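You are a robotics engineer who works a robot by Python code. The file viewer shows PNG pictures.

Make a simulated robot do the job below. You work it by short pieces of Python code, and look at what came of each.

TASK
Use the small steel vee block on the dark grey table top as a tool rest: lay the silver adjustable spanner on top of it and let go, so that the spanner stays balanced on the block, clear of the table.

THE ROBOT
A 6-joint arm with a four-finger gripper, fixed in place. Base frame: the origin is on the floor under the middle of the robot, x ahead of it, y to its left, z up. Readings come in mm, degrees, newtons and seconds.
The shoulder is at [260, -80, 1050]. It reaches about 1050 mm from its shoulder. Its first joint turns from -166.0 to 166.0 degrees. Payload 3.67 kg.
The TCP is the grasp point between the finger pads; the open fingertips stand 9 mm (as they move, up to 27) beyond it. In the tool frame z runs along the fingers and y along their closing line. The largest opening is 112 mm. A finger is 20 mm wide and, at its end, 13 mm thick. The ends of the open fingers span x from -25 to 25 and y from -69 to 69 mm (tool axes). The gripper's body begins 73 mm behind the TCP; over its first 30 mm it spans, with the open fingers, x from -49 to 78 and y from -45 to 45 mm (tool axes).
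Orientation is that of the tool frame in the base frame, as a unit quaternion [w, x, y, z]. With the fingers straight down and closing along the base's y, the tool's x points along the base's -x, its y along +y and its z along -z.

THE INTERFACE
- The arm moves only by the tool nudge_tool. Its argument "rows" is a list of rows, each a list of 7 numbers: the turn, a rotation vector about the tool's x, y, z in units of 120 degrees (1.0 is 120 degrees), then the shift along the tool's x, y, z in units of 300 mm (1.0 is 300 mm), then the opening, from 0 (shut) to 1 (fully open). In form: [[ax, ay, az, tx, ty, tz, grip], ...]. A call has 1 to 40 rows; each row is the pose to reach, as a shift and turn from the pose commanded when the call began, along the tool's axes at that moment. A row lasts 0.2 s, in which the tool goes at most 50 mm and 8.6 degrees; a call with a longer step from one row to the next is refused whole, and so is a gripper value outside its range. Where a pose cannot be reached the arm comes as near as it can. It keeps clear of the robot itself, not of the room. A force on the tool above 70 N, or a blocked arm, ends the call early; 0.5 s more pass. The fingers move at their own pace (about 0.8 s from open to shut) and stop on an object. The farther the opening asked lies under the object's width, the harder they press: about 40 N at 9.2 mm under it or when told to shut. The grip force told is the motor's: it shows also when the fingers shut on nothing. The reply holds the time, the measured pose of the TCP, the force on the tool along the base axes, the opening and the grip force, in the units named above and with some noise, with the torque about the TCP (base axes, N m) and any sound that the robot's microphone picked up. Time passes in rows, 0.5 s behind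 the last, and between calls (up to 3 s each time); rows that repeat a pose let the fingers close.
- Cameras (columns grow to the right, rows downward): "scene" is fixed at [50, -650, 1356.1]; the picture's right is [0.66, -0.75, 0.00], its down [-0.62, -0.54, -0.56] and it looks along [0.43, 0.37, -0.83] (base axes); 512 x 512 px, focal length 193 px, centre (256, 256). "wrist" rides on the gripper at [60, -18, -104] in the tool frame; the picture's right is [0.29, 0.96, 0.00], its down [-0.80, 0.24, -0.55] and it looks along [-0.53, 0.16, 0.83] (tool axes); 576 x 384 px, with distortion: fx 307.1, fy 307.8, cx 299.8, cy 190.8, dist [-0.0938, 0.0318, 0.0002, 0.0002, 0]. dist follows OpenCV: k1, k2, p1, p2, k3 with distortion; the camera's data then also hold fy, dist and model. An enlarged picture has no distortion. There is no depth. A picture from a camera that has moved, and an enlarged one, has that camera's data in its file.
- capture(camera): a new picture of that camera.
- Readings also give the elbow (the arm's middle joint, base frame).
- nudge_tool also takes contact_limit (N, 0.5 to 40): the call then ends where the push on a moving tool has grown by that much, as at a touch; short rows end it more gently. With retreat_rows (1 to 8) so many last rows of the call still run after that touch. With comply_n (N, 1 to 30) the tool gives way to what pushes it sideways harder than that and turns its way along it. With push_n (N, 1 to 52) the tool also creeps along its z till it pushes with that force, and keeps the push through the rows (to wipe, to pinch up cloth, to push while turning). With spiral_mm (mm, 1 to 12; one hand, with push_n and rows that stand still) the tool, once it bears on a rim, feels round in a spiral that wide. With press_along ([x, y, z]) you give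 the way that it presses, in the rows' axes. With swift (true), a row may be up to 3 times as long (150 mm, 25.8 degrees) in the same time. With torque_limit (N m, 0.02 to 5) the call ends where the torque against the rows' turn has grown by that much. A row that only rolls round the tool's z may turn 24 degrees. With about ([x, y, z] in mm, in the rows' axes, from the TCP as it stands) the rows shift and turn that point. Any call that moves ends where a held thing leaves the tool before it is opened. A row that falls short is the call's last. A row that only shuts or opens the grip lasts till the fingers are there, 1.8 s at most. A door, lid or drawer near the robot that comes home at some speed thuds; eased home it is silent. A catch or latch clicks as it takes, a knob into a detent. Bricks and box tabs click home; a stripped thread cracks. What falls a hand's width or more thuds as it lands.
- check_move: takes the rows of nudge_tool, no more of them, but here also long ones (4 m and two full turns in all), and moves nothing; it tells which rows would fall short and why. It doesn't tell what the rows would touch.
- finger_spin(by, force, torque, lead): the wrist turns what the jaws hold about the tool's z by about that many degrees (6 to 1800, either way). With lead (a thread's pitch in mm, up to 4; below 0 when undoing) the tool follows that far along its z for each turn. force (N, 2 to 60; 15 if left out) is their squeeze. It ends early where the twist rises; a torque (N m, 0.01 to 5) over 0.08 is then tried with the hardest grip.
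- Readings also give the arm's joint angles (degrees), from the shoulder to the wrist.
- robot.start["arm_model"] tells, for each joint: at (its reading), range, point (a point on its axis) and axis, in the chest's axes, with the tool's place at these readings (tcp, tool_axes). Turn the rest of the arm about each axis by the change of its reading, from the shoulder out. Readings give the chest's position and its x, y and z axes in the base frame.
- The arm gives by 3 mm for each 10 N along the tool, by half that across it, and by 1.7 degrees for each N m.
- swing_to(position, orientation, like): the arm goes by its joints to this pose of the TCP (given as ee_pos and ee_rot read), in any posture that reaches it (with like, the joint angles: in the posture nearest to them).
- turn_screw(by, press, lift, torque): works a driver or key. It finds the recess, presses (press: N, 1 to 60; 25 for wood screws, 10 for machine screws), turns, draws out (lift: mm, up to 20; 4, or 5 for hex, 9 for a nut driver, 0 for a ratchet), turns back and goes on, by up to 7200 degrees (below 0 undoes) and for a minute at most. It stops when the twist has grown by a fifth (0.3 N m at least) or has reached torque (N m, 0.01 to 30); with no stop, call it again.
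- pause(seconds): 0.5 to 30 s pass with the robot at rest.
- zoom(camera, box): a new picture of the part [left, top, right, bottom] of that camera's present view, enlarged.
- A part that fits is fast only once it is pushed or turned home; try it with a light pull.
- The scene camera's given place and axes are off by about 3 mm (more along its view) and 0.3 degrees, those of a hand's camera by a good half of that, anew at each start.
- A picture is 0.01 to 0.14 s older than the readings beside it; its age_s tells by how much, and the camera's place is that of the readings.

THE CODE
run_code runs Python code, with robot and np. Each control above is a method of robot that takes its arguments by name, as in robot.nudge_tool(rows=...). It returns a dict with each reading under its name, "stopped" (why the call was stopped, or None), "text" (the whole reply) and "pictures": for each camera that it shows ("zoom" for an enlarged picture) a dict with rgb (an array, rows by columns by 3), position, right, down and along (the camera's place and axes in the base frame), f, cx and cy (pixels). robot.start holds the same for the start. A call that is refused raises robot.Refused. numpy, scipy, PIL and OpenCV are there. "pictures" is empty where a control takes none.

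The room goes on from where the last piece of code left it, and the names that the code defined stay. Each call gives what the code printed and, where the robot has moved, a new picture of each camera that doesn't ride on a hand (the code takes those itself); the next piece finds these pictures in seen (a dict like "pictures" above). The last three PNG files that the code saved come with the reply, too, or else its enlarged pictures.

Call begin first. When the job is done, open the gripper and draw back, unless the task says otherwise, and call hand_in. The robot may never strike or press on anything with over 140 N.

Request:
begin()

```text
The code runs in /workdir/runs/start0.
time: 0.0
ee_pos: [555.3, -288.2, 1017.6]
ee_rot: [0.0, -0.001, 1.0, 0.001]
ft_force: [0.6, -0.4, 0.2]
wrist_torque: [-0.02, 0.0, -0.02]
width: 112.0
finger_force: 0.1
joint angles: [24.2, 0.7, 0.0, 130.8, 0.0, 48.5, -24.2]
elbow: [300.6, -97.3, 1473.9]
chest position: [261.1, -1.9, 1049.3]
chest axes: [[1.0, 0.0004, -0.0013], [-0.0004, 1.0, 0.0008], [0.0013, -0.0008, 1.0]]
at 0 s; pictures: scene
```

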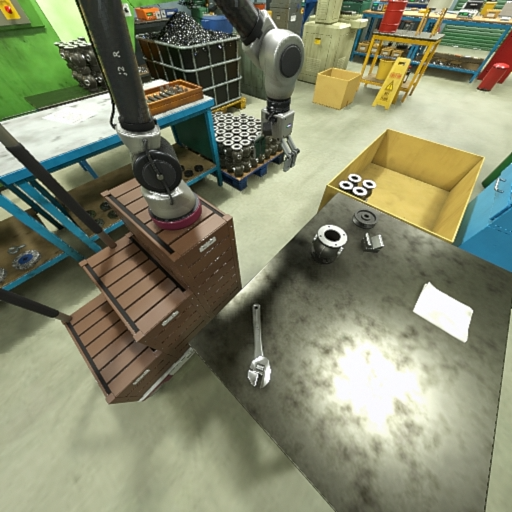

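```python
from PIL import Image
print(robot.start.keys())
print(robot.start['arm_model'])
for k,v in robot.start['pictures'].items():
    print(k,{a:b for a,b in v.items() if a!='rgb'})
r=robot.zoom(camera='scene',box=[300,190,400,290]); Image.fromarray(r['pictures']['zoom']['rgb']).save('z1.png'); print(r['text'])
r=robot.zoom(camera='scene',box=[210,295,310,395]); Image.fromarray(r['pictures']['zoom']['rgb']).save('z2.png')
r=robot.capture(camera='wrist'); Image.fromarray(r['pictures']['wrist']['rgb']).save('w.png'); print(r['text'])
print({a:b for a,b in r['pictures']['wrist'].items() if a!='rgb'})
```

```text
dict_keys(['stopped', 'text', 'time', 'ee_pos', 'ee_rot', 'ft_force', 'wrist_torque', 'width', 'finger_force', 'joint angles', 'elbow', 'chest position', 'chest axes', 'pictures', 'arm_model'])
{'at': [24.17, 0.66, 0.0, 130.78, 0.02, 48.54, -24.2], 'range': [[-164.0, 164.0], [-84.0, 118.0], [0.0, 0.0], [2.0, 147.0], [-164.0, 164.0], [-115.0, 115.0], [-172.0, 172.0]], 'point': [[-1.2, -79.3, -148.8], [-1.4, -79.2, 1.2], [-0.2, -79.7, 128.4], [39.1, -97.2, 424.7], [145.6, -145.1, 375.3], [292.5, -286.6, 206.4], [292.6, -286.6, 136.4]], 'axis': [[0.0013, -0.0008, -1.0], [0.4094, 0.9124, -0.0002], [0.0, 0.0, 0.0], [0.4094, 0.9124, -0.0002], [0.6849, -0.3074, -0.6606], [0.4096, 0.9123, 0.0], [0.0017, -0.0007, -1.0]], 'slides': [False, False, False, False, False, False, False], 'tcp': [292.9, -286.8, -30.1], 'tool_axes': [[-1.0, -0.0005, -0.0017], [-0.0005, 1.0, -0.0007], [0.0017, -0.0007, -1.0]]}
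scene {'position': array([  50. , -650. , 1356.1]), 'right': array([ 0.6559, -0.7548,  0.    ]), 'down': array([-0.623 , -0.5413, -0.5647]), 'along': array([ 0.4262,  0.3704, -0.8253]), 'f': 193.1, 'cx': 256.0, 'cy': 256.0, 'age_s': 0.057}
wrist {'position': array([ 495.8, -305.5, 1120.7]), 'right': array([-0.2898,  0.957 ,  0.0015]), 'down': array([0.7974, 0.2406, 0.5535]), 'along': array([ 0.5294,  0.1616, -0.8328]), 'f': 307.1, 'cx': 299.8, 'cy': 190.8, 'fy': 307.8, 'dist': array([-0.0938,  0.0318,  0.0002,  0.0002,  0.    ]), 'model': 'radial', 'age_s': 0.029}
5.12 times; it has an f, cx and cy of its own
taken
{'position': array([ 495.8, -305.5, 1120.7]), 'right': array([-0.2898,  0.957 ,  0.0015]), 'down': array([0.7974, 0.2406, 0.5535]), 'along': array([ 0.5294,  0.1616, -0.8328]), 'f': 307.1, 'cx': 299.8, 'cy': 190.8, 'fy': 307.8, 'dist': array([-0.0938,  0.0318,  0.0002,  0.0002,  0.    ]), 'model': 'radial', 'age_s': 0.029}
at 0 s; pictures: z1.png, z2.png, w.png
```

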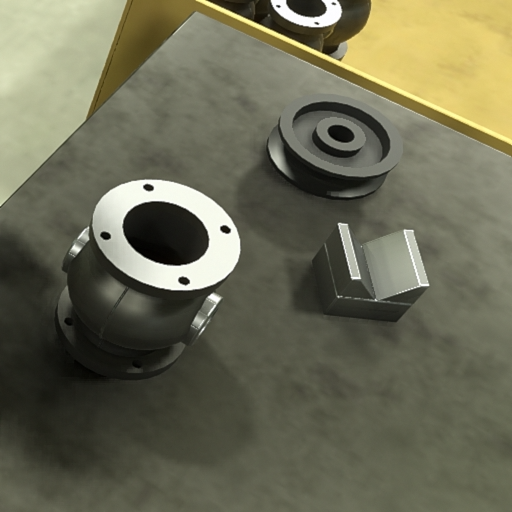

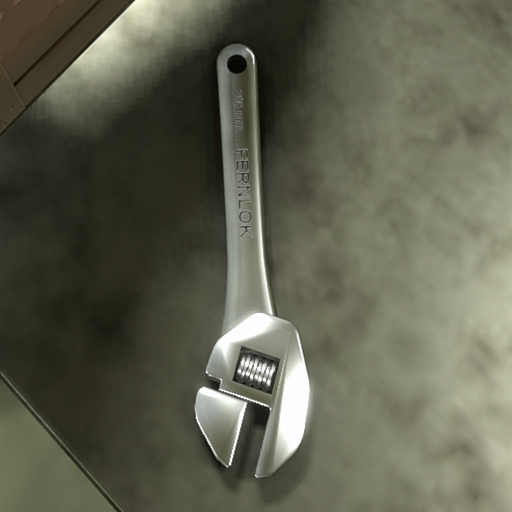

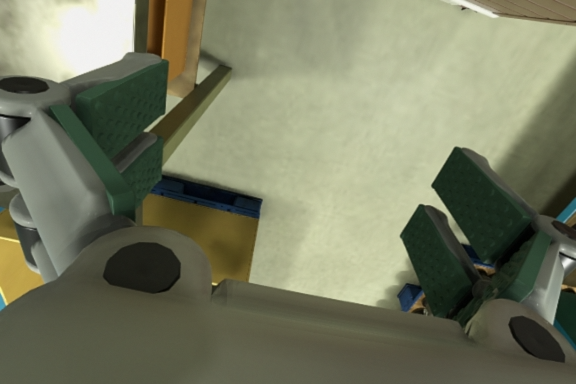

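```python
import cv2
from scipy.spatial.transform import Rotation as Rot
def q2R(q): return Rot.from_quat([q[1],q[2],q[3],q[0]]).as_matrix()
def R2q(R):
    q=Rot.from_matrix(R).as_quat(); return [q[3],q[0],q[1],q[2]]
S={'p':np.array(robot.start['ee_pos'],float),'R':q2R(robot.start['ee_rot']),'g':1.0}
def Rdown(yaw):
    return Rot.from_euler('z',yaw,degrees=True).as_matrix()@np.diag([-1.,1,-1])
def mkrows(p,R,g,step=35,astep=6,hold=0):
    p=np.array(p,float)
    d=S['R'].T@(p-S['p']); rv=Rot.from_matrix(S['R'].T@R).as_rotvec(degrees=True)
    n=max(1,int(np.ceil(max(np.linalg.norm(d)/step,np.linalg.norm(rv)/astep))))
    rows=[list(rv*(i/n)/120)+list(d*(i/n)/300)+[g] for i in range(1,n+1)]
    rows+= [rows[-1]]*hold
    return [[float(x) for x in r] for r in rows]
def brief(r):
    print('pos',r['ee_pos'],'rot',r['ee_rot'],'F',r['ft_force'],'T',r['wrist_torque'],'w',r['width'],'ff',r['finger_force'],'stop',r['stopped'],'J',r['joint angles'])
def move(p=None,R=None,g=None,step=35,astep=6,hold=1,verbose=True,**kw):
    p=S['p'] if p is None else np.array(p,float); R=S['R'] if R is None else R; g=S['g'] if g is None else g
    rows=mkrows(p,R,g,step,astep,hold)
    r=robot.nudge_tool(rows=rows,**kw)
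    S['g']=g
    if r['stopped']:
        S['p']=np.array(r['ee_pos'],float); S['R']=q2R(r['ee_rot']); print(r['text'])
    else:
        S['p']=p.copy(); S['R']=R.copy()
        if verbose: brief(r)
    S['last']=r
    return r
def check(p,R):
    r=robot.check_move(rows=mkrows(p,R,S['g'])); print(r['text'])
def ray(c,u,v):
    if 'dist' in c and c.get('dist') is not None and np.any(c['dist']):
        K=np.array([[c['f'],0,c['cx']],[0,c.get('fy',c['f']),c['cy']],[0,0,1]])
        x,y=cv2.undistortPoints(np.array([[[u,v]]],float),K,np.array(c['dist'],float))[0,0]
    else:
        x=(u-c['cx'])/c['f']; y=(v-c['cy'])/c.get('fy',c['f'])
    d=np.array(c['along'])+x*np.array(c['right'])+y*np.array(c['down'])
    return np.array(c['position'],float),d/np.linalg.norm(d)
def onz(c,u,v,z):
    o,d=ray(c,u,v); return o+d*(z-o[2])/d[2]
def tri(obs):
    A=np.zeros((3,3));b=np.zeros(3);rs=[]
    for c,u,v in obs:
        o,d=ray(c,u,v);M=np.eye(3)-np.outer(d,d);A+=M;b+=M@o;rs.append((o,M))
    p=np.linalg.solve(A,b); return p,[round(float(np.linalg.norm(M@(p-o))),2) for o,M in rs]
def proj(c,P):
    P=np.atleast_2d(P)-c['position']; X=P@np.array(c['right']);Y=P@np.array(c['down']);Z=P@np.array(c['along'])
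    x=X/Z;y=Y/Z
    if 'dist' in c and c.get('dist') is not None:
        k1,k2,p1,p2,k3=c['dist'];r2=x*x+y*y;s=1+k1*r2+k2*r2*r2
        x,y=x*s+2*p1*x*y+p2*(r2+2*x*x),y*s+p1*(r2+2*y*y)+2*p2*x*y
    return np.c_[c['f']*x+c['cx'],c.get('fy',c['f'])*y+c['cy']]
def cap(name=None,cam='wrist'):
    c=robot.capture(camera=cam)['pictures'][cam]
    if name: Image.fromarray(c['rgb']).save(name)
    return c
def zoom(cam,box,name=None):
    c=robot.zoom(camera=cam,box=[int(b) for b in box])['pictures']['zoom']
    if name: Image.fromarray(c['rgb']).save(name)
    return c
sc0=robot.start['pictures']['scene']
zb0=zoom('scene',[340,210,410,280]); zs0=zoom('scene',[210,295,310,395])
for z in (780,800,820):
    print(z,onz(sc0,374,245,z),onz(sc0,328,250,z),onz(zs0,236,44,z),onz(zs0,260,478,z))
np.set_printoptions(precision=2,suppress=True)
check([640,-640,1020],Rdown(-30))
```

```text
780 [ 676.48519734 -693.58866184  780.        ] [ 542.20164842 -574.55519255  780.        ] [ 213.03698363 -508.68902628  780.        ] [  57.30767058 -659.20642477  780.        ]
800 [ 654.736015   -692.07542935  800.        ] [ 525.11427996 -577.1743492   800.        ] [ 207.3769599  -513.59480561  800.        ] [  57.05397607 -658.88681273  800.        ]
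820 [ 632.98683266 -690.56219686  820.        ] [ 508.0269115  -579.79350586  820.        ] [ 201.71693617 -518.50058495  820.        ] [  56.80028155 -658.56720069  820.        ]
every row is in reach
at 0 s; pictures: scene, 005_zoom.png, 006_zoom.png
```

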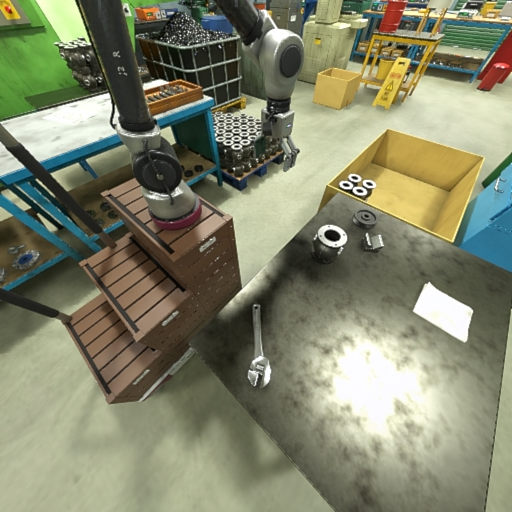

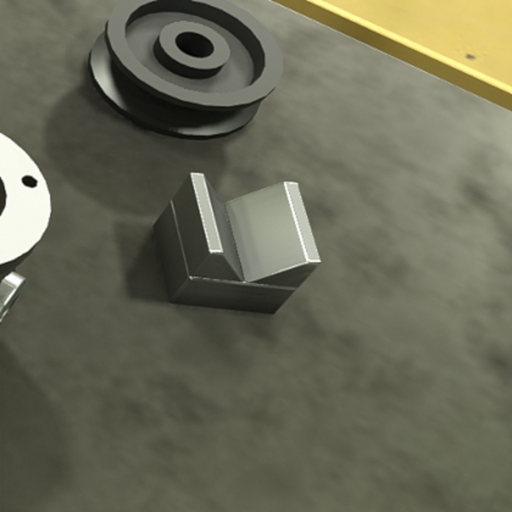

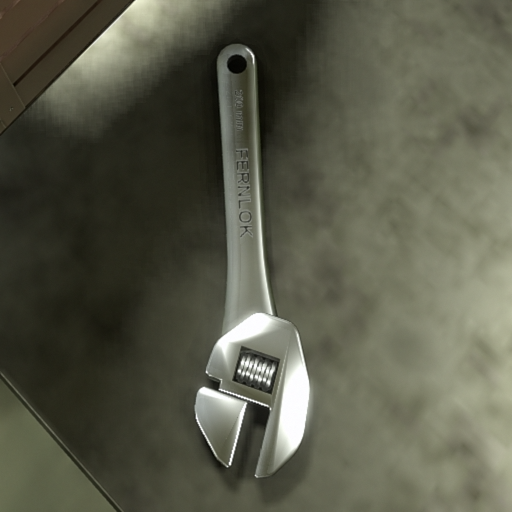

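```python
r=move([640,-670,1040],Rdown(-30))
w1=cap('w1.png')
```

```text
pos [638.1, -668.7, 1042.1] rot [0.002, 0.261, 0.965, -0.001] F [0.1, -0.9, -0.7] T [0.03, -0.04, 0.02] w 112.0 ff 0.0 stop None J [51.6, 42.9, 0.0, 60.9, 0.1, 75.7, -21.5]
at 4 s; pictures: scene, w1.png
```

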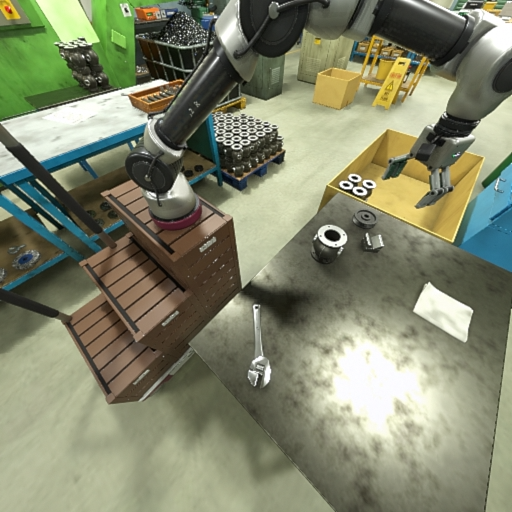

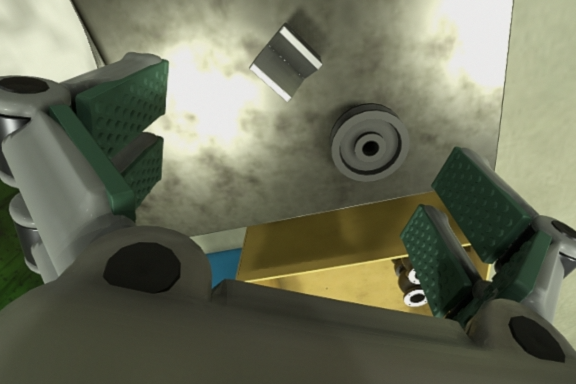

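```python
zb1=zoom('wrist',[235,10,335,110],'zb1.png')
zb0=zoom('scene',[355,222,395,262],'zb0.png')
print(zb1['rgb'].shape,zb0['rgb'].shape, {a:b for a,b in zb1.items() if a!='rgb'})
```

```text
(384, 576, 3) (512, 512, 3) {'position': array([ 576.5, -653.7, 1145.6]), 'right': array([ 0.23,  0.97, -0.  ]), 'down': array([ 0.81, -0.19,  0.56]), 'along': array([ 0.54, -0.13, -0.83]), 'f': 1117.4, 'cx': 343.9, 'cy': 679.2, 'age_s': 0.03}
at 4 s; pictures: zb1.png, zb0.png
```

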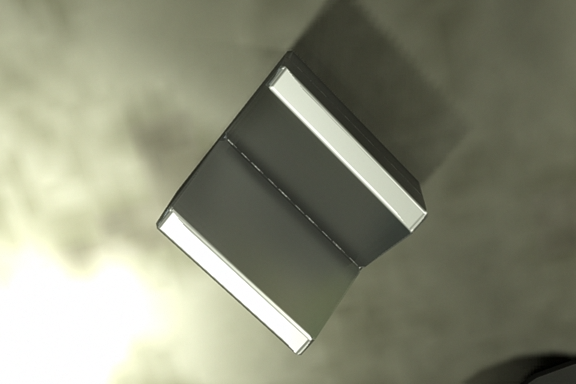

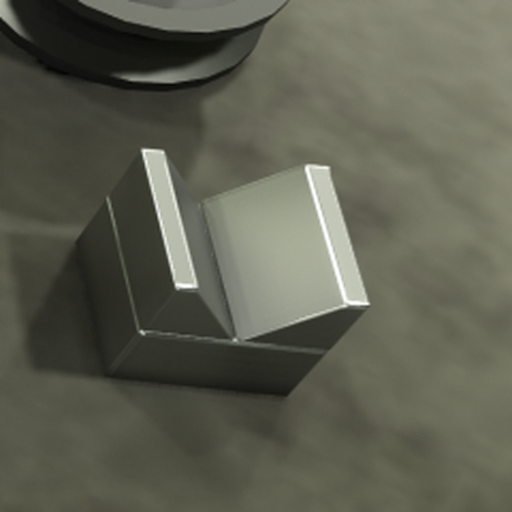

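```python
pairs={'Ano':((176,289),(284,66)),'Ani':((198,288),(268,87)),'Afo':((141,150),(428,213)),'Afi':((164,151),(411,232)),
'Bni':((345,305),(171,208)),'Bno':((369,305),(156,227)),'Bfi':((305,166),(313,338)),'Bfo':((329,167),(298,355)),'Vn':((236,341),(225,136)),'Vf':((202,203),(361,268))}
BP={}
for k,(a,b) in pairs.items():
    p,e=tri([(zb0,*a),(zb1,*b)]);BP[k]=p;print(k,p,e)
for z in (780,790,800):
    print(z,onz(zb0,108,373,z),onz(zb0,287,396,z),onz(zb0,76,243,z))
```

```text
Ano [ 600.27 -674.88  841.05] [0.04, 0.04]
Ani [ 603.61 -679.41  841.8 ] [0.3, 0.3]
Afo [ 640.92 -647.83  840.87] [0.26, 0.26]
Afi [ 644.4  -652.87  841.13] [0.13, 0.13]
Bni [ 624.45 -710.94  840.9 ] [0.43, 0.43]
Bno [ 627.78 -715.79  841.68] [0.64, 0.64]
Bfi [ 665.36 -684.28  840.33] [0.01, 0.01]
Bfo [ 668.82 -689.37  840.74] [0.03, 0.03]
Vn [ 613.77 -695.32  822.29] [0.14, 0.14]
Vf [ 654.81 -668.58  822.06] [0.39, 0.39]
780 [ 623.07 -675.53  780.  ] [ 648.81 -717.5   780.  ] [ 662.75 -648.31  780.  ]
790 [ 613.12 -675.09  790.  ] [ 638.42 -716.33  790.  ] [ 652.11 -648.34  790.  ]
800 [ 603.17 -674.65  800.  ] [ 628.02 -715.16  800.  ] [ 641.48 -648.37  800.  ]
at 4 s; pictures: none, as the robot has not moved
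```

```python
r=move([520,-610,1040],Rdown(-10),hold=2)
w2=cap('w2.png')
zv0=zoom('scene',[300,205,400,275],'zv0.png')
check([140,-580,950],Rdown(44))
```

```text
pos [518.9, -609.8, 1040.2] rot [-0.001, 0.086, 0.996, 0.0] F [0.1, 1.3, 0.1] T [0.0, 0.0, 0.01] w 112.0 ff 0.0 stop None J [57.2, 26.8, 0.0, 89.4, 0.0, 63.6, -47.3]
every row is in reach
at 5 s; pictures: scene, w2.png, zv0.png
```

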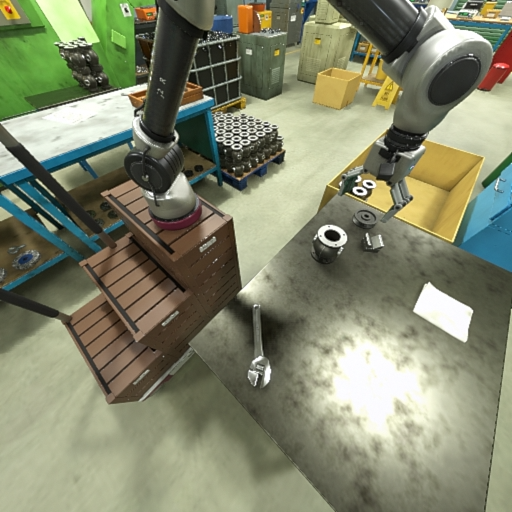

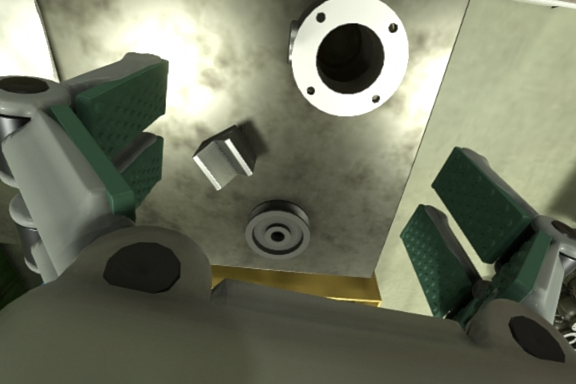

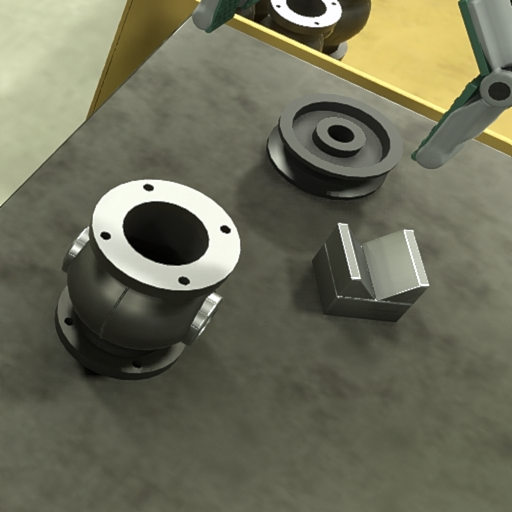

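```python
print(tri([(zv0,167,233),(w2,351,58)]), tri([(zv0,226,229),(w2,311,91)]),tri([(zv0,340,133),(w2,277,236)]))
r=move([300,-620,1000],Rdown(20),hold=0)
r=move([140,-580,930],Rdown(44),hold=3)
w3=cap('w3.png')
```

```text
(array([ 494.07, -573.53,  904.62]), [0.77, 0.77]) (array([ 522.9 , -598.84,  901.75]), [0.27, 0.27]) (array([ 742.81, -612.34,  828.77]), [0.31, 0.31])
pos [299.5, -618.8, 1002.4] rot [0.001, -0.172, 0.985, 0.0] F [0.4, -0.1, -0.5] T [-0.02, 0.01, 0.0] w 112.0 ff 0.1 stop None J [78.6, 23.0, 0.0, 102.1, 0.2, 54.8, -98.7]
pos [139.0, -578.9, 932.5] rot [0.002, -0.375, 0.927, -0.002] F [0.8, 0.0, -0.2] T [0.01, 0.03, 0.03] w 112.0 ff 0.2 stop None J [96.2, 25.6, 0.0, 110.9, 0.4, 43.3, -140.4]
at 10 s; pictures: scene, w3.png
```

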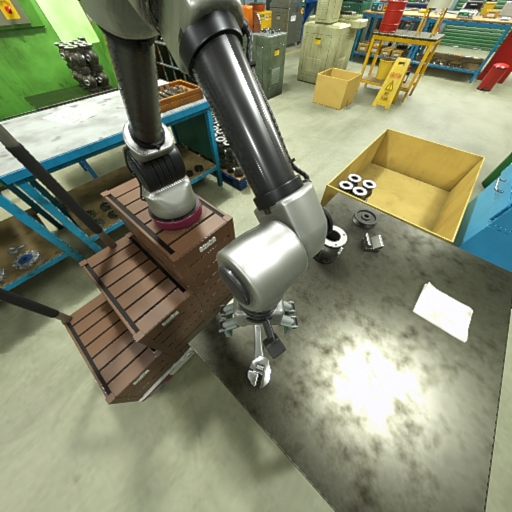

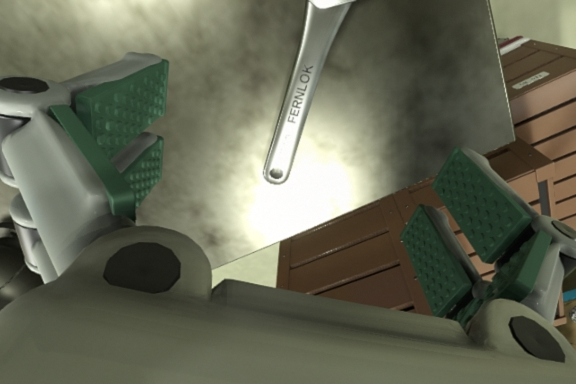

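```python
r=move([65,-652,920],Rdown(44),hold=3)
w4=cap('w4.png')
zs4=zoom('wrist',[180,0,480,200],'zs4.png')
```

```text
pos [62.5, -652.2, 921.1] rot [0.0, -0.374, 0.927, 0.0] F [0.5, 0.0, 0.1] T [0.0, -0.01, 0.01] w 112.0 ff 0.1 stop None J [102.6, 36.1, 0.0, 93.4, 0.1, 50.2, -146.7]
at 11 s; pictures: scene, w4.png, zs4.png
```

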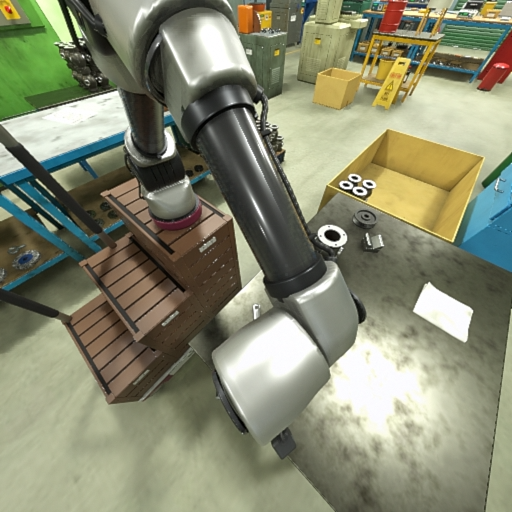

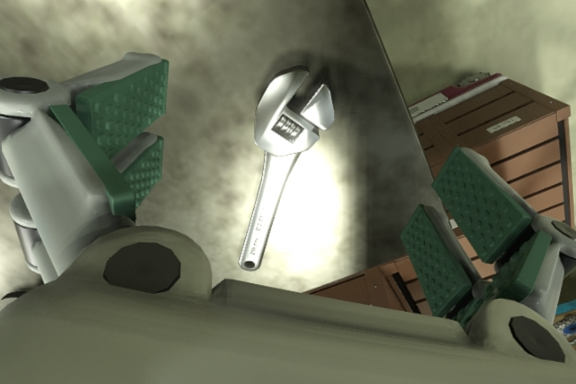

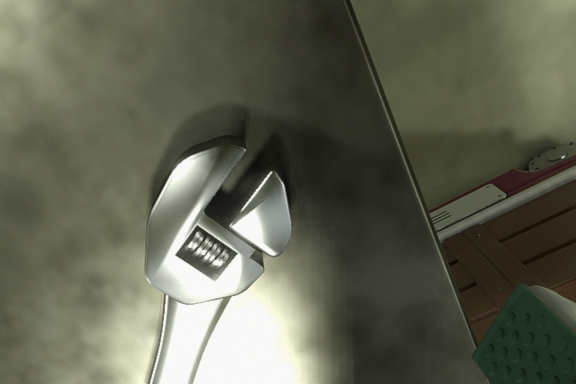

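```python
print('hole',tri([(zs0,236.5,64),(w4,250,264.5),(w3,276,174.5)]))
print('hole w',tri([(w4,250,264.5),(w3,276,174.5)]))
for nm,a,b in [('pocket1',(241,346),(238,253)),('pocket2',(280,359),(214,281)),('pocket3',(273,394),(175,255)),('pocket4',(233,380),(197,224)),('fixtip',(256,475),(246,150)),('movtip',(228,466),(272,171))]:
    print(nm,tri([(zs0,*a),(zs4,*b)]))
def ortho(c,O,yaw,z,xr,yr,s=4):
    a=np.radians(yaw);ex=np.array([np.cos(a),np.sin(a),0]);ey=np.array([-np.sin(a),np.cos(a),0])
    xs=np.arange(xr[0],xr[1],1/s);ys=np.arange(yr[1],yr[0],-1/s)
    X,Y=np.meshgrid(xs,ys)
    P=np.array([O[0],O[1],z])+X[...,None]*ex+Y[...,None]*ey
    uv=proj(c,P.reshape(-1,3)).reshape(*X.shape,2).astype(np.float32)
    im=cv2.remap(np.ascontiguousarray(c['rgb']),uv[...,0],uv[...,1],cv2.INTER_CUBIC)
    for x in range(int(np.ceil(xr[0]/10))*10,int(xr[1]),10):
        u=int((x-xr[0])*s);cv2.line(im,(u,0),(u,8),(255,0,0),1);cv2.putText(im,str(x),(u-10,20),0,0.33,(255,255,0),1)
    for y in range(int(np.ceil(yr[0]/10))*10,int(yr[1]),10):
        v=int((yr[1]-y)*s);cv2.line(im,(0,v),(8,v),(255,0,0),1);cv2.putText(im,str(y),(10,v+4),0,0.33,(255,255,0),1)
    return im
zs5=zoom('wrist',[130,50,460,280])
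a=ortho(zs0,[120,-597],44,810,(-100,130),(-45,45));b=ortho(zs5,[120,-597],44,810,(-100,130),(-45,45))
Image.fromarray(np.vstack([a,b])).save('o.png')
```

```text
hole (array([ 196.92, -521.69,  798.96]), [1.84, 1.26, 2.12])
hole w (array([ 192.23, -526.26,  805.86]), [0.54, 0.54])
pocket1 (array([  88.04, -612.05,  758.38]), [7.57, 7.57])
pocket2 (array([  89.87, -632.37,  827.25]), [8.75, 8.75])
pocket3 (array([  86.95, -643.97,  827.7 ]), [2.55, 2.55])
pocket4 (array([  87.05, -625.69,  749.54]), [7.48, 7.48])
fixtip (array([  54.56, -656.22,  779.1 ]), [2.53, 2.53])
movtip (array([  48.56, -643.95,  782.8 ]), [2.31, 2.31])
at 11 s; pictures: o.png
```

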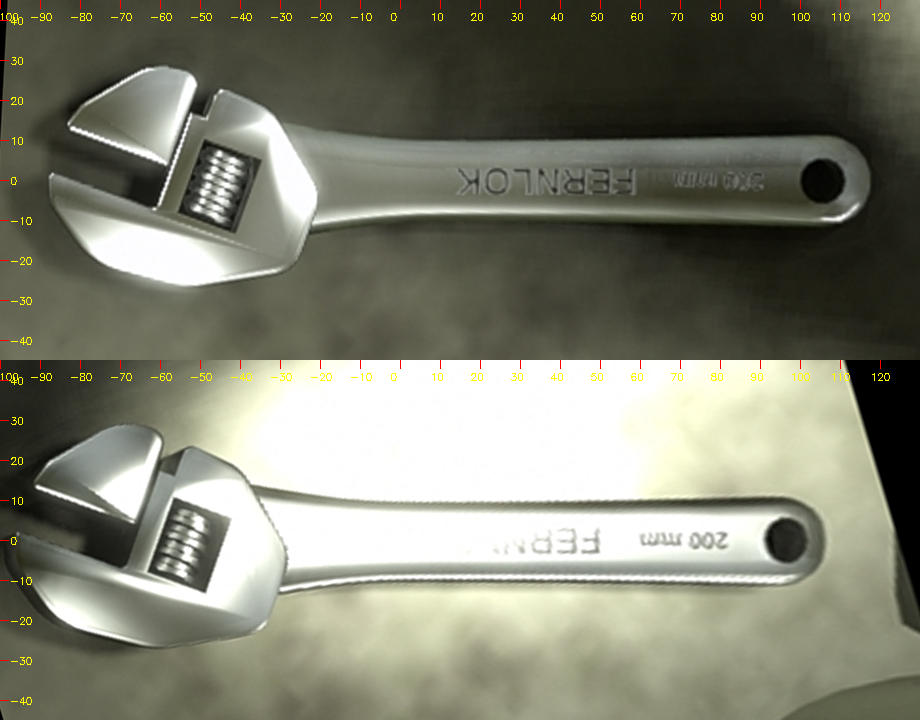

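```python
O=np.array([120,-597,0.]);eu=np.array([np.cos(np.radians(44)),np.sin(np.radians(44)),0]);ev=np.array([-eu[1],eu[0],0]);ez=np.array([0,0,1.])
def W(u,v,z): return O+u*eu+v*ev+z*ez
robot.pause(seconds=1)
w4b=cap(); z4b=zoom('wrist',[130,50,460,280])
r=move(W(-60,0,870),Rdown(44),hold=2); brief(robot.pause(seconds=1))
w5=cap('w5.png'); z5=zoom('wrist',[150,0,450,200])
r=move(W(0,35,890),Rdown(-30),hold=2); brief(robot.pause(seconds=1))
w6=cap('w6.png')
ims=[ortho(c,[120,-597],44,810,(-110,120),(-35,35)) for c in (z4b,w5,w6)]
Image.fromarray(np.vstack(ims)).save('o.png')
```

```text
pos [75.0, -637.1, 872.8] rot [0.0, -0.374, 0.927, 0.0] F [0.3, 0.0, 0.3] T [0.0, -0.02, 0.0] w 112.0 ff 0.0 stop None J [101.7, 38.4, 0.0, 98.6, 0.1, 42.7, -145.7]
pos [74.9, -637.3, 872.9] rot [0.0, -0.374, 0.927, 0.0] F [0.2, -0.6, 0.9] T [0.01, 0.0, -0.03] w 112.0 ff 0.1 stop None J [101.7, 38.4, 0.0, 98.5, 0.1, 42.8, -145.7]
pos [94.4, -570.7, 891.0] rot [-0.002, 0.258, 0.966, -0.001] F [-0.1, 0.1, 0.0] T [0.01, 0.0, -0.04] w 112.0 ff 0.0 stop None J [101.0, 29.7, 0.0, 111.7, -0.3, 38.4, -70.9]
pos [94.3, -570.6, 890.9] rot [-0.002, 0.257, 0.967, -0.001] F [1.0, 0.6, 0.4] T [0.03, 0.0, 0.0] w 112.0 ff 0.1 stop None J [101.0, 29.8, 0.0, 111.6, -0.3, 38.4, -71.0]
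at 18 s; pictures: scene, w5.png, w6.png, o.png
```

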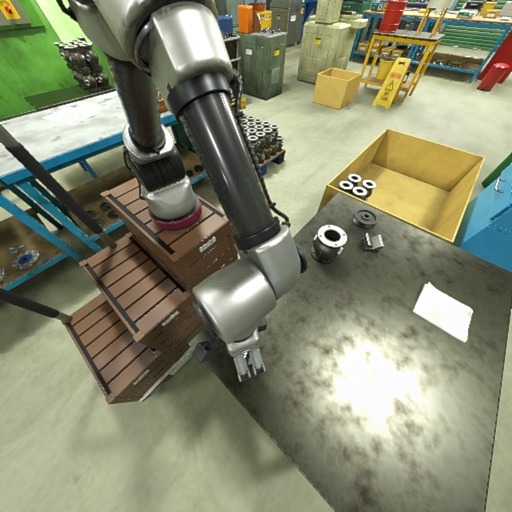

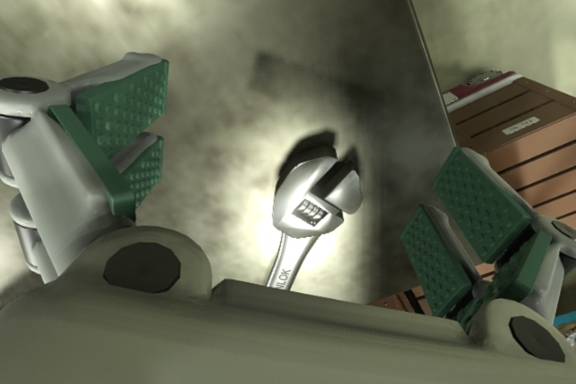

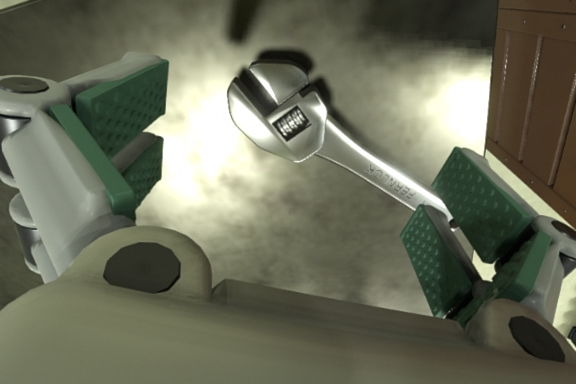

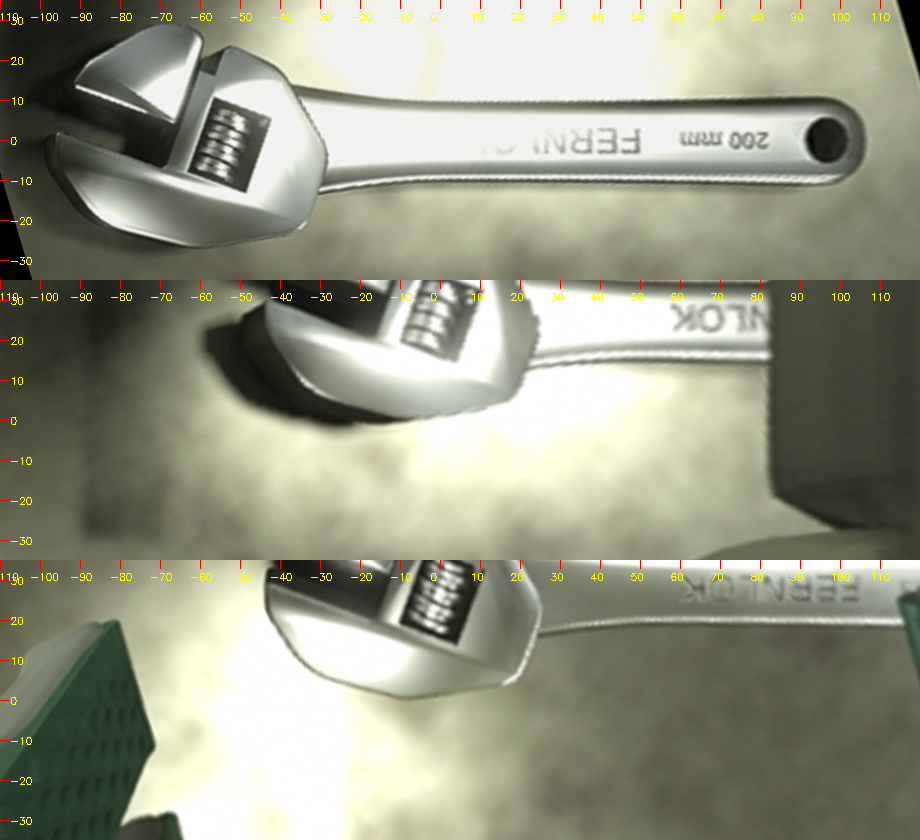

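```python
r=move([330,-640,990],Rdown(0),hold=2); robot.pause(seconds=1)
sc1=cap(cam='scene')
zs1=zoom('scene',[200,270,320,390],'zs1.png')
zb2=zoom('scene',[355,222,395,262],'zb2.png')
ims=[ortho(c,[120,-597],44,810,(-110,190),(-35,65),3) for c in (zs0,zs1)]
Image.fromarray(np.vstack(ims)).save('o.png')
```

```text
pos [329.0, -638.6, 992.4] rot [0.002, 0.0, 1.0, -0.001] F [-0.1, 0.2, -0.6] T [0.03, -0.01, -0.04] w 112.0 ff 0.0 stop None J [76.1, 26.4, 0.0, 98.4, 0.2, 54.8, -76.2]
at 22 s; pictures: scene, zs1.png, zb2.png, o.png
```

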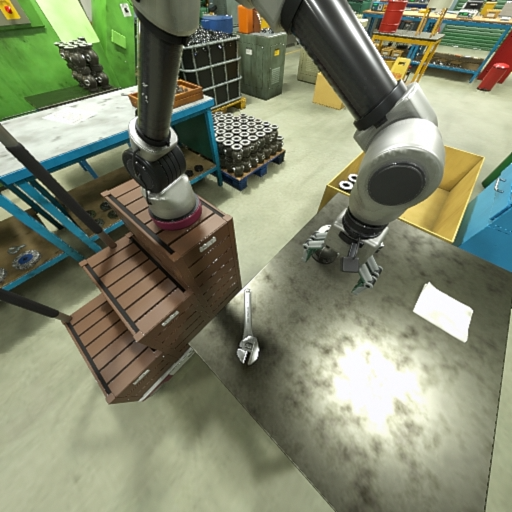

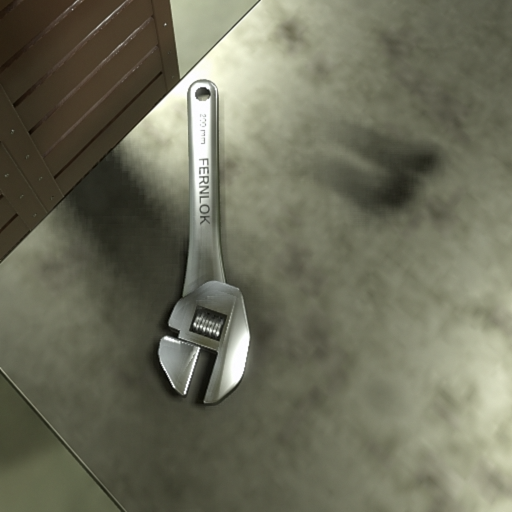

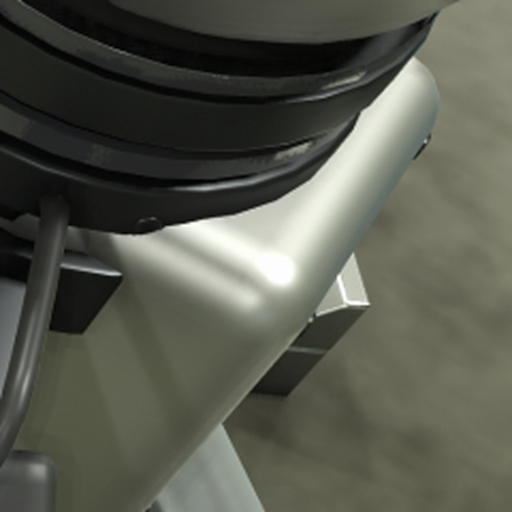

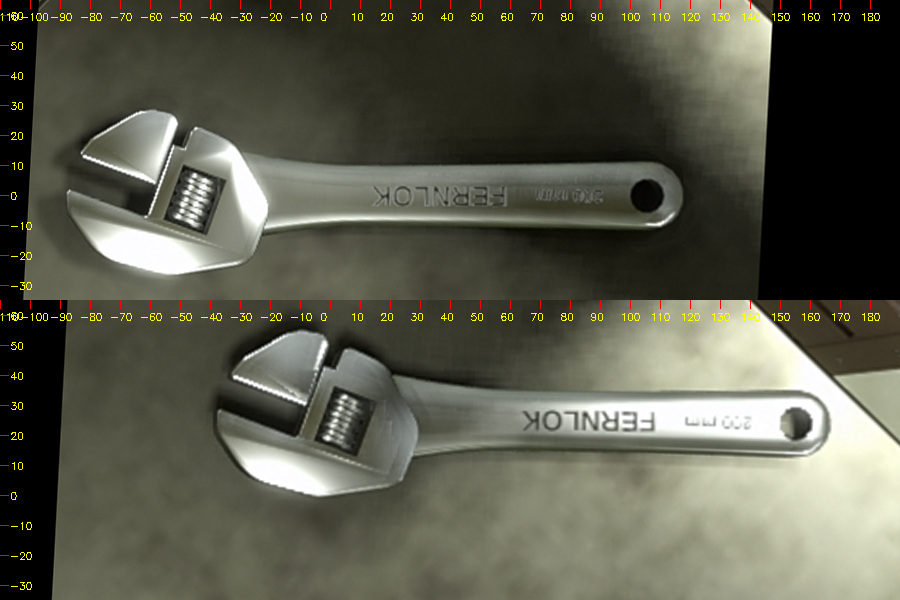

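```python
r=move(W(50,75,900),Rdown(-30),hold=1)
Rs=Rot.from_rotvec(eu*np.radians(-28)).as_matrix()@Rdown(-46)
print(Rs[:,2], -ev)
check(W(50,110,870),Rs)
```

```text
pos [102.7, -507.6, 901.1] rot [0.0, 0.261, 0.965, 0.001] F [0.0, 0.1, -0.9] T [0.01, 0.01, 0.03] w 112.0 ff 0.1 stop None J [101.8, 22.8, 0.0, 122.2, 0.4, 35.0, -71.8]
[ 0.33 -0.34 -0.88] [ 0.69 -0.72 -0.  ]
every row is in reach
at 24 s; pictures: scene
```

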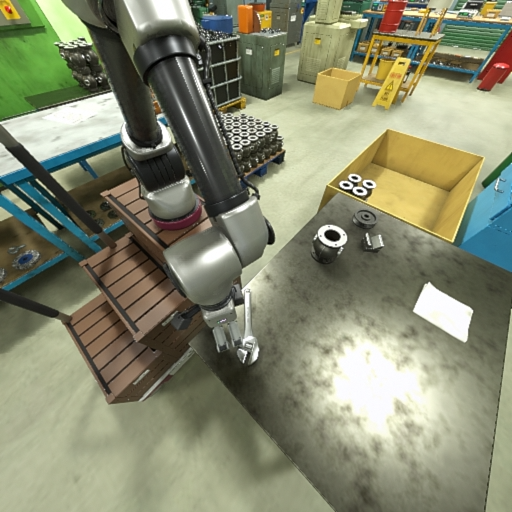

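```python
robot.pause(seconds=0.7)
w7=cap('w7.png'); z7=zoom('wrist',[150,60,450,260])
r=move(W(50,95,865),Rs,hold=2); robot.pause(seconds=0.7)
w8=cap('w8.png'); z8=zoom('wrist',[160,90,400,250],'z8.png')
```

```text
pos [89.4, -492.9, 866.8] rot [0.224, 0.381, 0.892, -0.095] F [0.7, -1.2, 0.7] T [0.01, -0.01, -0.03] w 112.0 ff 0.0 stop None J [121.2, 27.7, 0.0, 121.4, 52.8, 35.1, -120.4]
at 27 s; pictures: scene, w7.png, w8.png, z8.png
```

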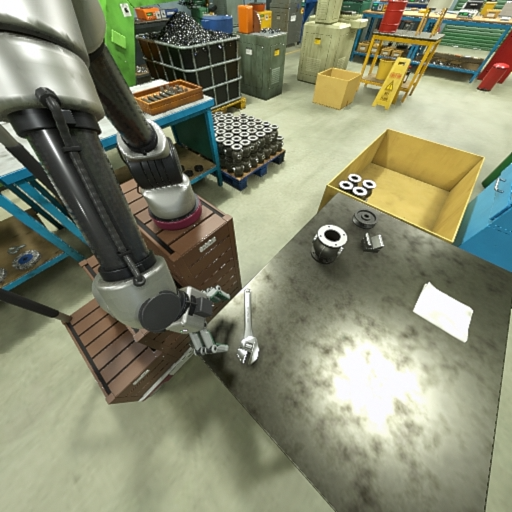

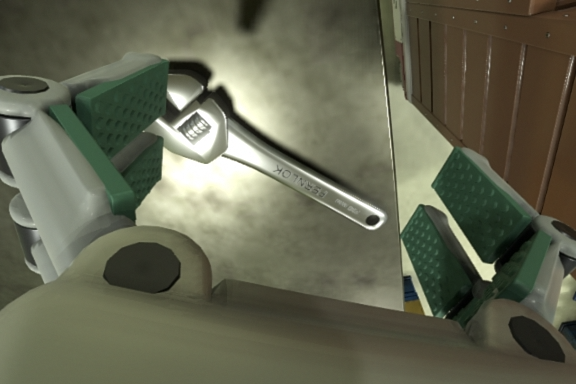

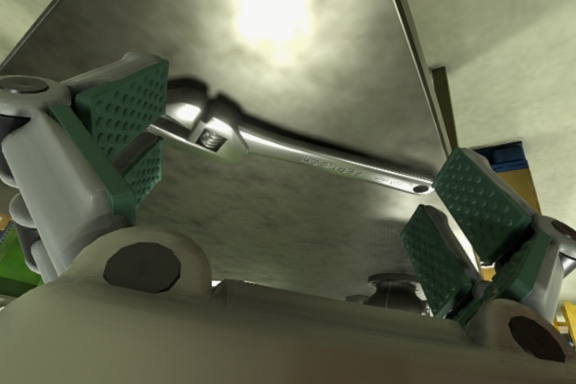

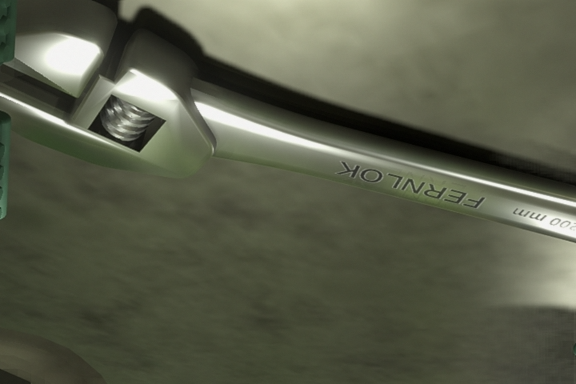

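```python
z8b=zoom('wrist',[150,60,450,260])
ims=[ortho(c,[120,-597],44,810,(-45,175),(-5,65),4.5) for c in (z7,z8b,zs1)]
Image.fromarray(np.vstack(ims)).save('o.png')
print(tri([(w7,373,220),(w8,421,188)]))
for c in (z7,z8b): 
    d=c['position']-O; print(d@eu,d@ev,d[2])
```

```text
(array([ 216.55, -470.63,  802.82]), [0.54, 0.54])
15.572834975989828 128.84341974198986 1005.6
32.16748114899734 199.14731521295715 929.3
at 27 s; pictures: o.png
```

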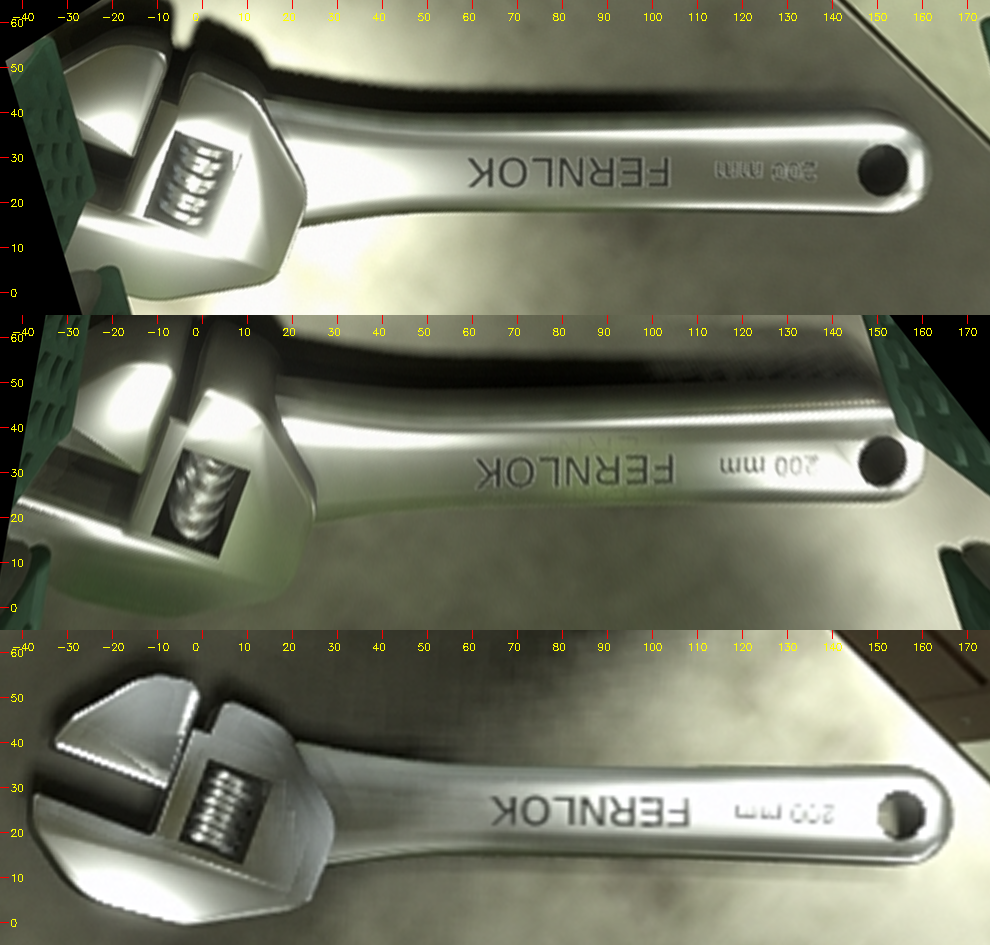

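```python
r=move(W(70,60,910),Rdown(-30),hold=0)
r=move(W(86,-30,890),Rdown(43.2),hold=1)
r=move(g=20/112,hold=6)
r=move(W(86,-30,850),hold=2); brief(robot.pause(seconds=0.7))
w9=cap('w9.png')
```

```text
pos [127.6, -504.8, 909.9] rot [-0.002, 0.26, 0.966, -0.003] F [0.0, 0.5, -0.4] T [0.01, 0.0, 0.03] w 112.0 ff 0.0 stop None J [98.4, 20.6, 0.0, 124.1, -0.4, 35.0, -68.0]
pos [201.5, -559.5, 890.6] rot [0.001, -0.368, 0.93, 0.001] F [0.9, 0.4, 0.0] T [-0.01, 0.01, -0.01] w 112.0 ff 0.1 stop None J [88.9, 26.5, 0.0, 118.0, 0.1, 35.7, -132.2]
pos [201.6, -559.3, 890.8] rot [0.001, -0.368, 0.93, 0.001] F [-0.5, -1.3, -0.1] T [-0.01, -0.02, -0.01] w 20.1 ff 0.0 stop None J [88.9, 26.4, 0.0, 118.0, 0.1, 35.7, -132.1]
pos [200.7, -558.2, 850.9] rot [0.001, -0.368, 0.93, 0.001] F [-0.8, -0.3, 0.2] T [-0.01, 0.0, 0.03] w 20.1 ff 0.0 stop None J [88.9, 30.7, 0.0, 118.9, 0.2, 30.5, -132.2]
pos [200.9, -558.5, 850.8] rot [0.001, -0.368, 0.93, 0.001] F [0.2, 0.0, 0.0] T [0.04, 0.03, -0.02] w 20.1 ff 0.1 stop None J [88.9, 30.8, 0.0, 118.9, 0.1, 30.5, -132.1]
at 36 s; pictures: scene, w9.png
```

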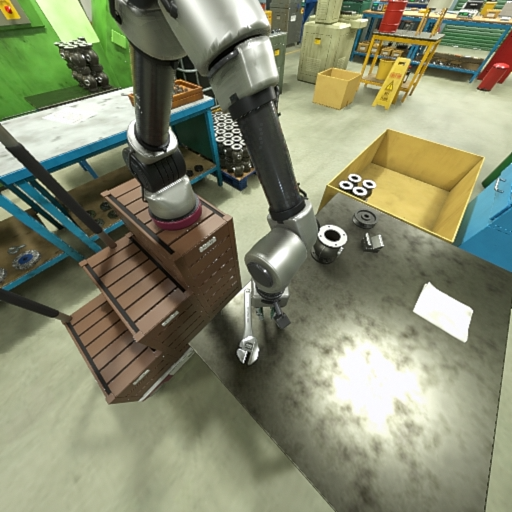

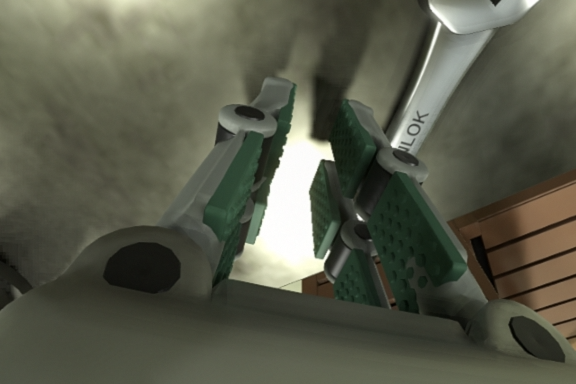

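```python
r=move(W(86,-30,835),hold=1)
r=move(W(86,-30,812),step=1.0,hold=0,contact_limit=3)
brief(robot.pause(seconds=0.7))
```

```text
pos [201.0, -557.6, 835.7] rot [0.001, -0.368, 0.93, 0.001] F [-0.2, -0.4, 0.6] T [0.02, -0.01, -0.03] w 20.1 ff 0.1 stop None J [88.8, 32.5, 0.0, 119.0, 0.2, 28.6, -132.1]
time: 39.1
ee_pos: [202.6, -556.9, 827.3]
ee_rot: [0.001, -0.368, 0.93, 0.001]
ft_force: [-0.4, -0.1, 0.9]
wrist_torque: [-0.09, 0.02, 0.0]
width: 20.1
finger_force: 0.1
joint angles: [88.8, 33.5, 0.0, 119.2, 0.1, 27.3, -132.1]
elbow: [264.9, -345.8, 1382.9]
joints allow a turn about the tool's z of: [300.0, -40.0]
chest position: [261.2, -1.7, 1049.1]
chest axes: [[1.0, 0.0, -0.001], [0.0, 1.0, 0.0018], [0.001, -0.0018, 1.0]]
stopped in row 11: the force on the tool changed by as much as was asked; the commanded pose now lies on the row's line, as far along as the tool got
pos [202.6, -556.9, 827.3] rot [0.001, -0.368, 0.93, 0.001] F [-0.5, 0.5, 1.7] T [-0.06, 0.01, -0.01] w 20.1 ff 0.1 stop None J [88.8, 33.5, 0.0, 119.2, 0.1, 27.3, -132.1]
at 40 s; pictures: scene
```

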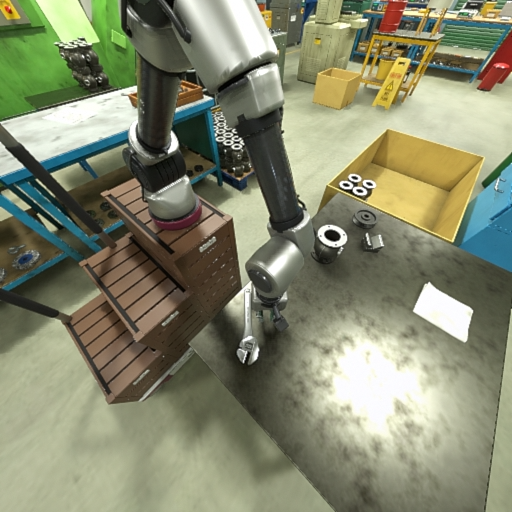

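```python
S['p']=W(86,-30,827.3);S['R']=Rdown(43.2)
r=move(W(86,-30,860),hold=0)
r=move(W(87,24.3,860),g=44/112,hold=3)
def ft(n=30):
    F=[];T=[]
    for i in range(n):
        r=robot.pause(seconds=0.5);F.append(r['ft_force']);T.append(r['wrist_torque'])
    F=np.array(F);T=np.array(T)
    print('F',F.mean(0).round(3).tolist(),F.std(0).round(2).tolist(),'T',T.mean(0).round(4).tolist(),T.std(0).round(3).tolist())
    return F.mean(0),T.mean(0)
F0,T0=ft(50)
r=robot.pause(seconds=0.5);brief(r); d=np.array(r['ee_pos'])-O;print(d@eu,d@ev)
w10=cap('w10.png')
Image.fromarray(ortho(w10,[120,-597],44,808,(-10,140),(-15,65),5)).save('o.png')
```

```text
pos [200.4, -557.3, 859.8] rot [0.0, -0.368, 0.93, 0.001] F [1.0, 0.1, -0.5] T [0.06, -0.01, 0.0] w 20.1 ff 0.1 stop None J [88.9, 29.7, 0.0, 118.8, 0.1, 31.4, -132.1]
pos [162.8, -519.5, 860.2] rot [0.0, -0.368, 0.93, 0.001] F [-0.3, -0.6, -0.4] T [0.02, -0.04, 0.0] w 44.0 ff 0.0 stop None J [93.7, 27.0, 0.0, 124.6, 0.0, 28.3, -136.8]
F [0.056, -0.034, -0.068] [0.49, 0.5, 0.5] T [-0.0048, 0.0048, -0.0026] [0.022, 0.019, 0.023]
pos [162.9, -519.5, 860.2] rot [0.0, -0.368, 0.93, 0.001] F [-0.4, -0.6, 0.5] T [0.0, 0.0, 0.0] w 44.0 ff 0.0 stop None J [93.6, 27.0, 0.0, 124.6, -0.1, 28.4, -136.7]
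84.69570114510043 25.94799043355448
at 68 s; pictures: scene, w10.png, o.png
```

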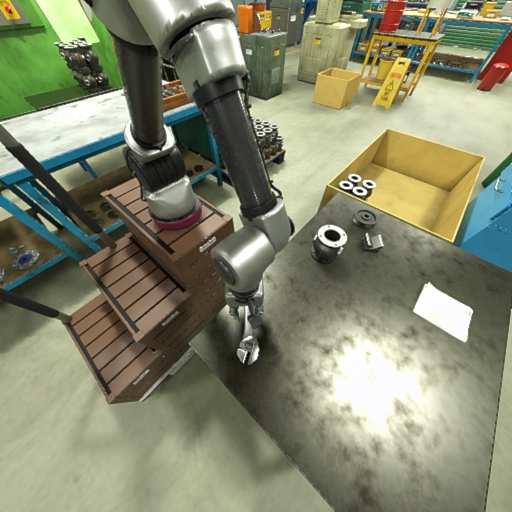

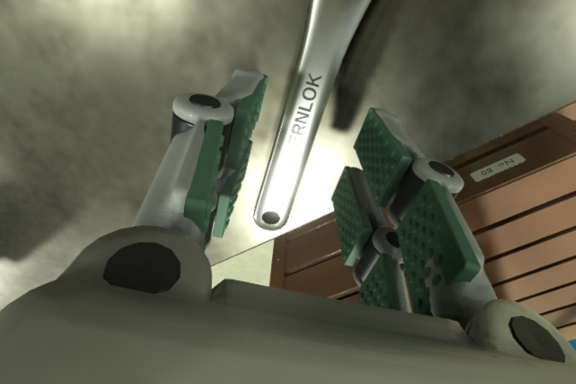

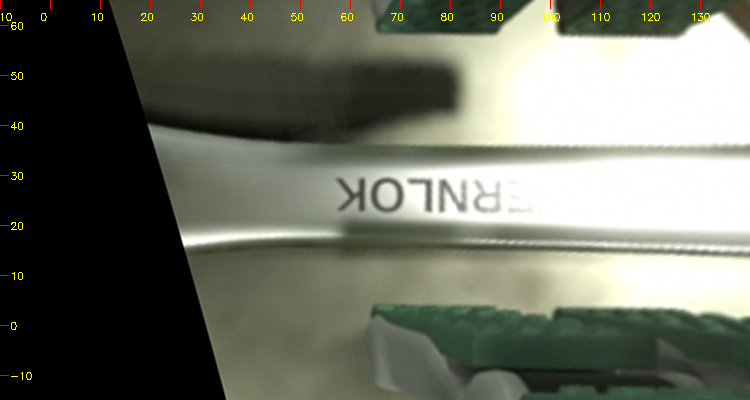

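```python
r=move(W(86.5,24.5,836),step=10,hold=1)
r=move(W(86.5,24.5,828.2),step=2,hold=2,contact_limit=4)
r=move(g=26/112,hold=3)
w11=cap('w11.png')
r=move(g=0,hold=6)
brief(robot.pause(seconds=0.7))
w12=cap('w12.png')
```

```text
pos [164.0, -518.2, 835.4] rot [0.0, -0.368, 0.93, 0.001] F [0.1, -0.2, -0.4] T [-0.04, -0.02, 0.03] w 44.0 ff 0.0 stop None J [93.6, 29.9, 0.0, 125.0, -0.1, 25.0, -136.7]
pos [164.1, -518.6, 828.0] rot [0.0, -0.368, 0.93, 0.001] F [0.4, 0.0, -0.3] T [0.01, 0.0, 0.01] w 44.0 ff 0.0 stop None J [93.6, 30.9, 0.0, 125.0, -0.1, 24.0, -136.6]
pos [163.5, -519.1, 827.0] rot [0.0, -0.368, 0.93, 0.002] F [-0.8, 0.0, -0.1] T [-0.01, -0.01, -0.03] w 26.1 ff 0.1 stop None J [93.6, 31.0, 0.0, 124.9, -0.2, 24.1, -136.6]
pos [163.1, -518.4, 827.8] rot [-0.001, -0.368, 0.93, 0.0] F [0.8, -0.4, -0.5] T [-0.04, 0.04, -0.02] w 21.9 ff 40.0 stop None J [93.7, 30.9, 0.0, 125.0, -0.1, 24.0, -136.8]
pos [163.1, -518.4, 827.8] rot [-0.001, -0.368, 0.93, 0.0] F [1.4, -0.5, 0.9] T [-0.07, 0.01, 0.01] w 21.9 ff 39.4 stop None J [93.7, 30.9, 0.0, 125.0, -0.1, 24.0, -136.8]
at 75 s; pictures: scene, w11.png, w12.png
```

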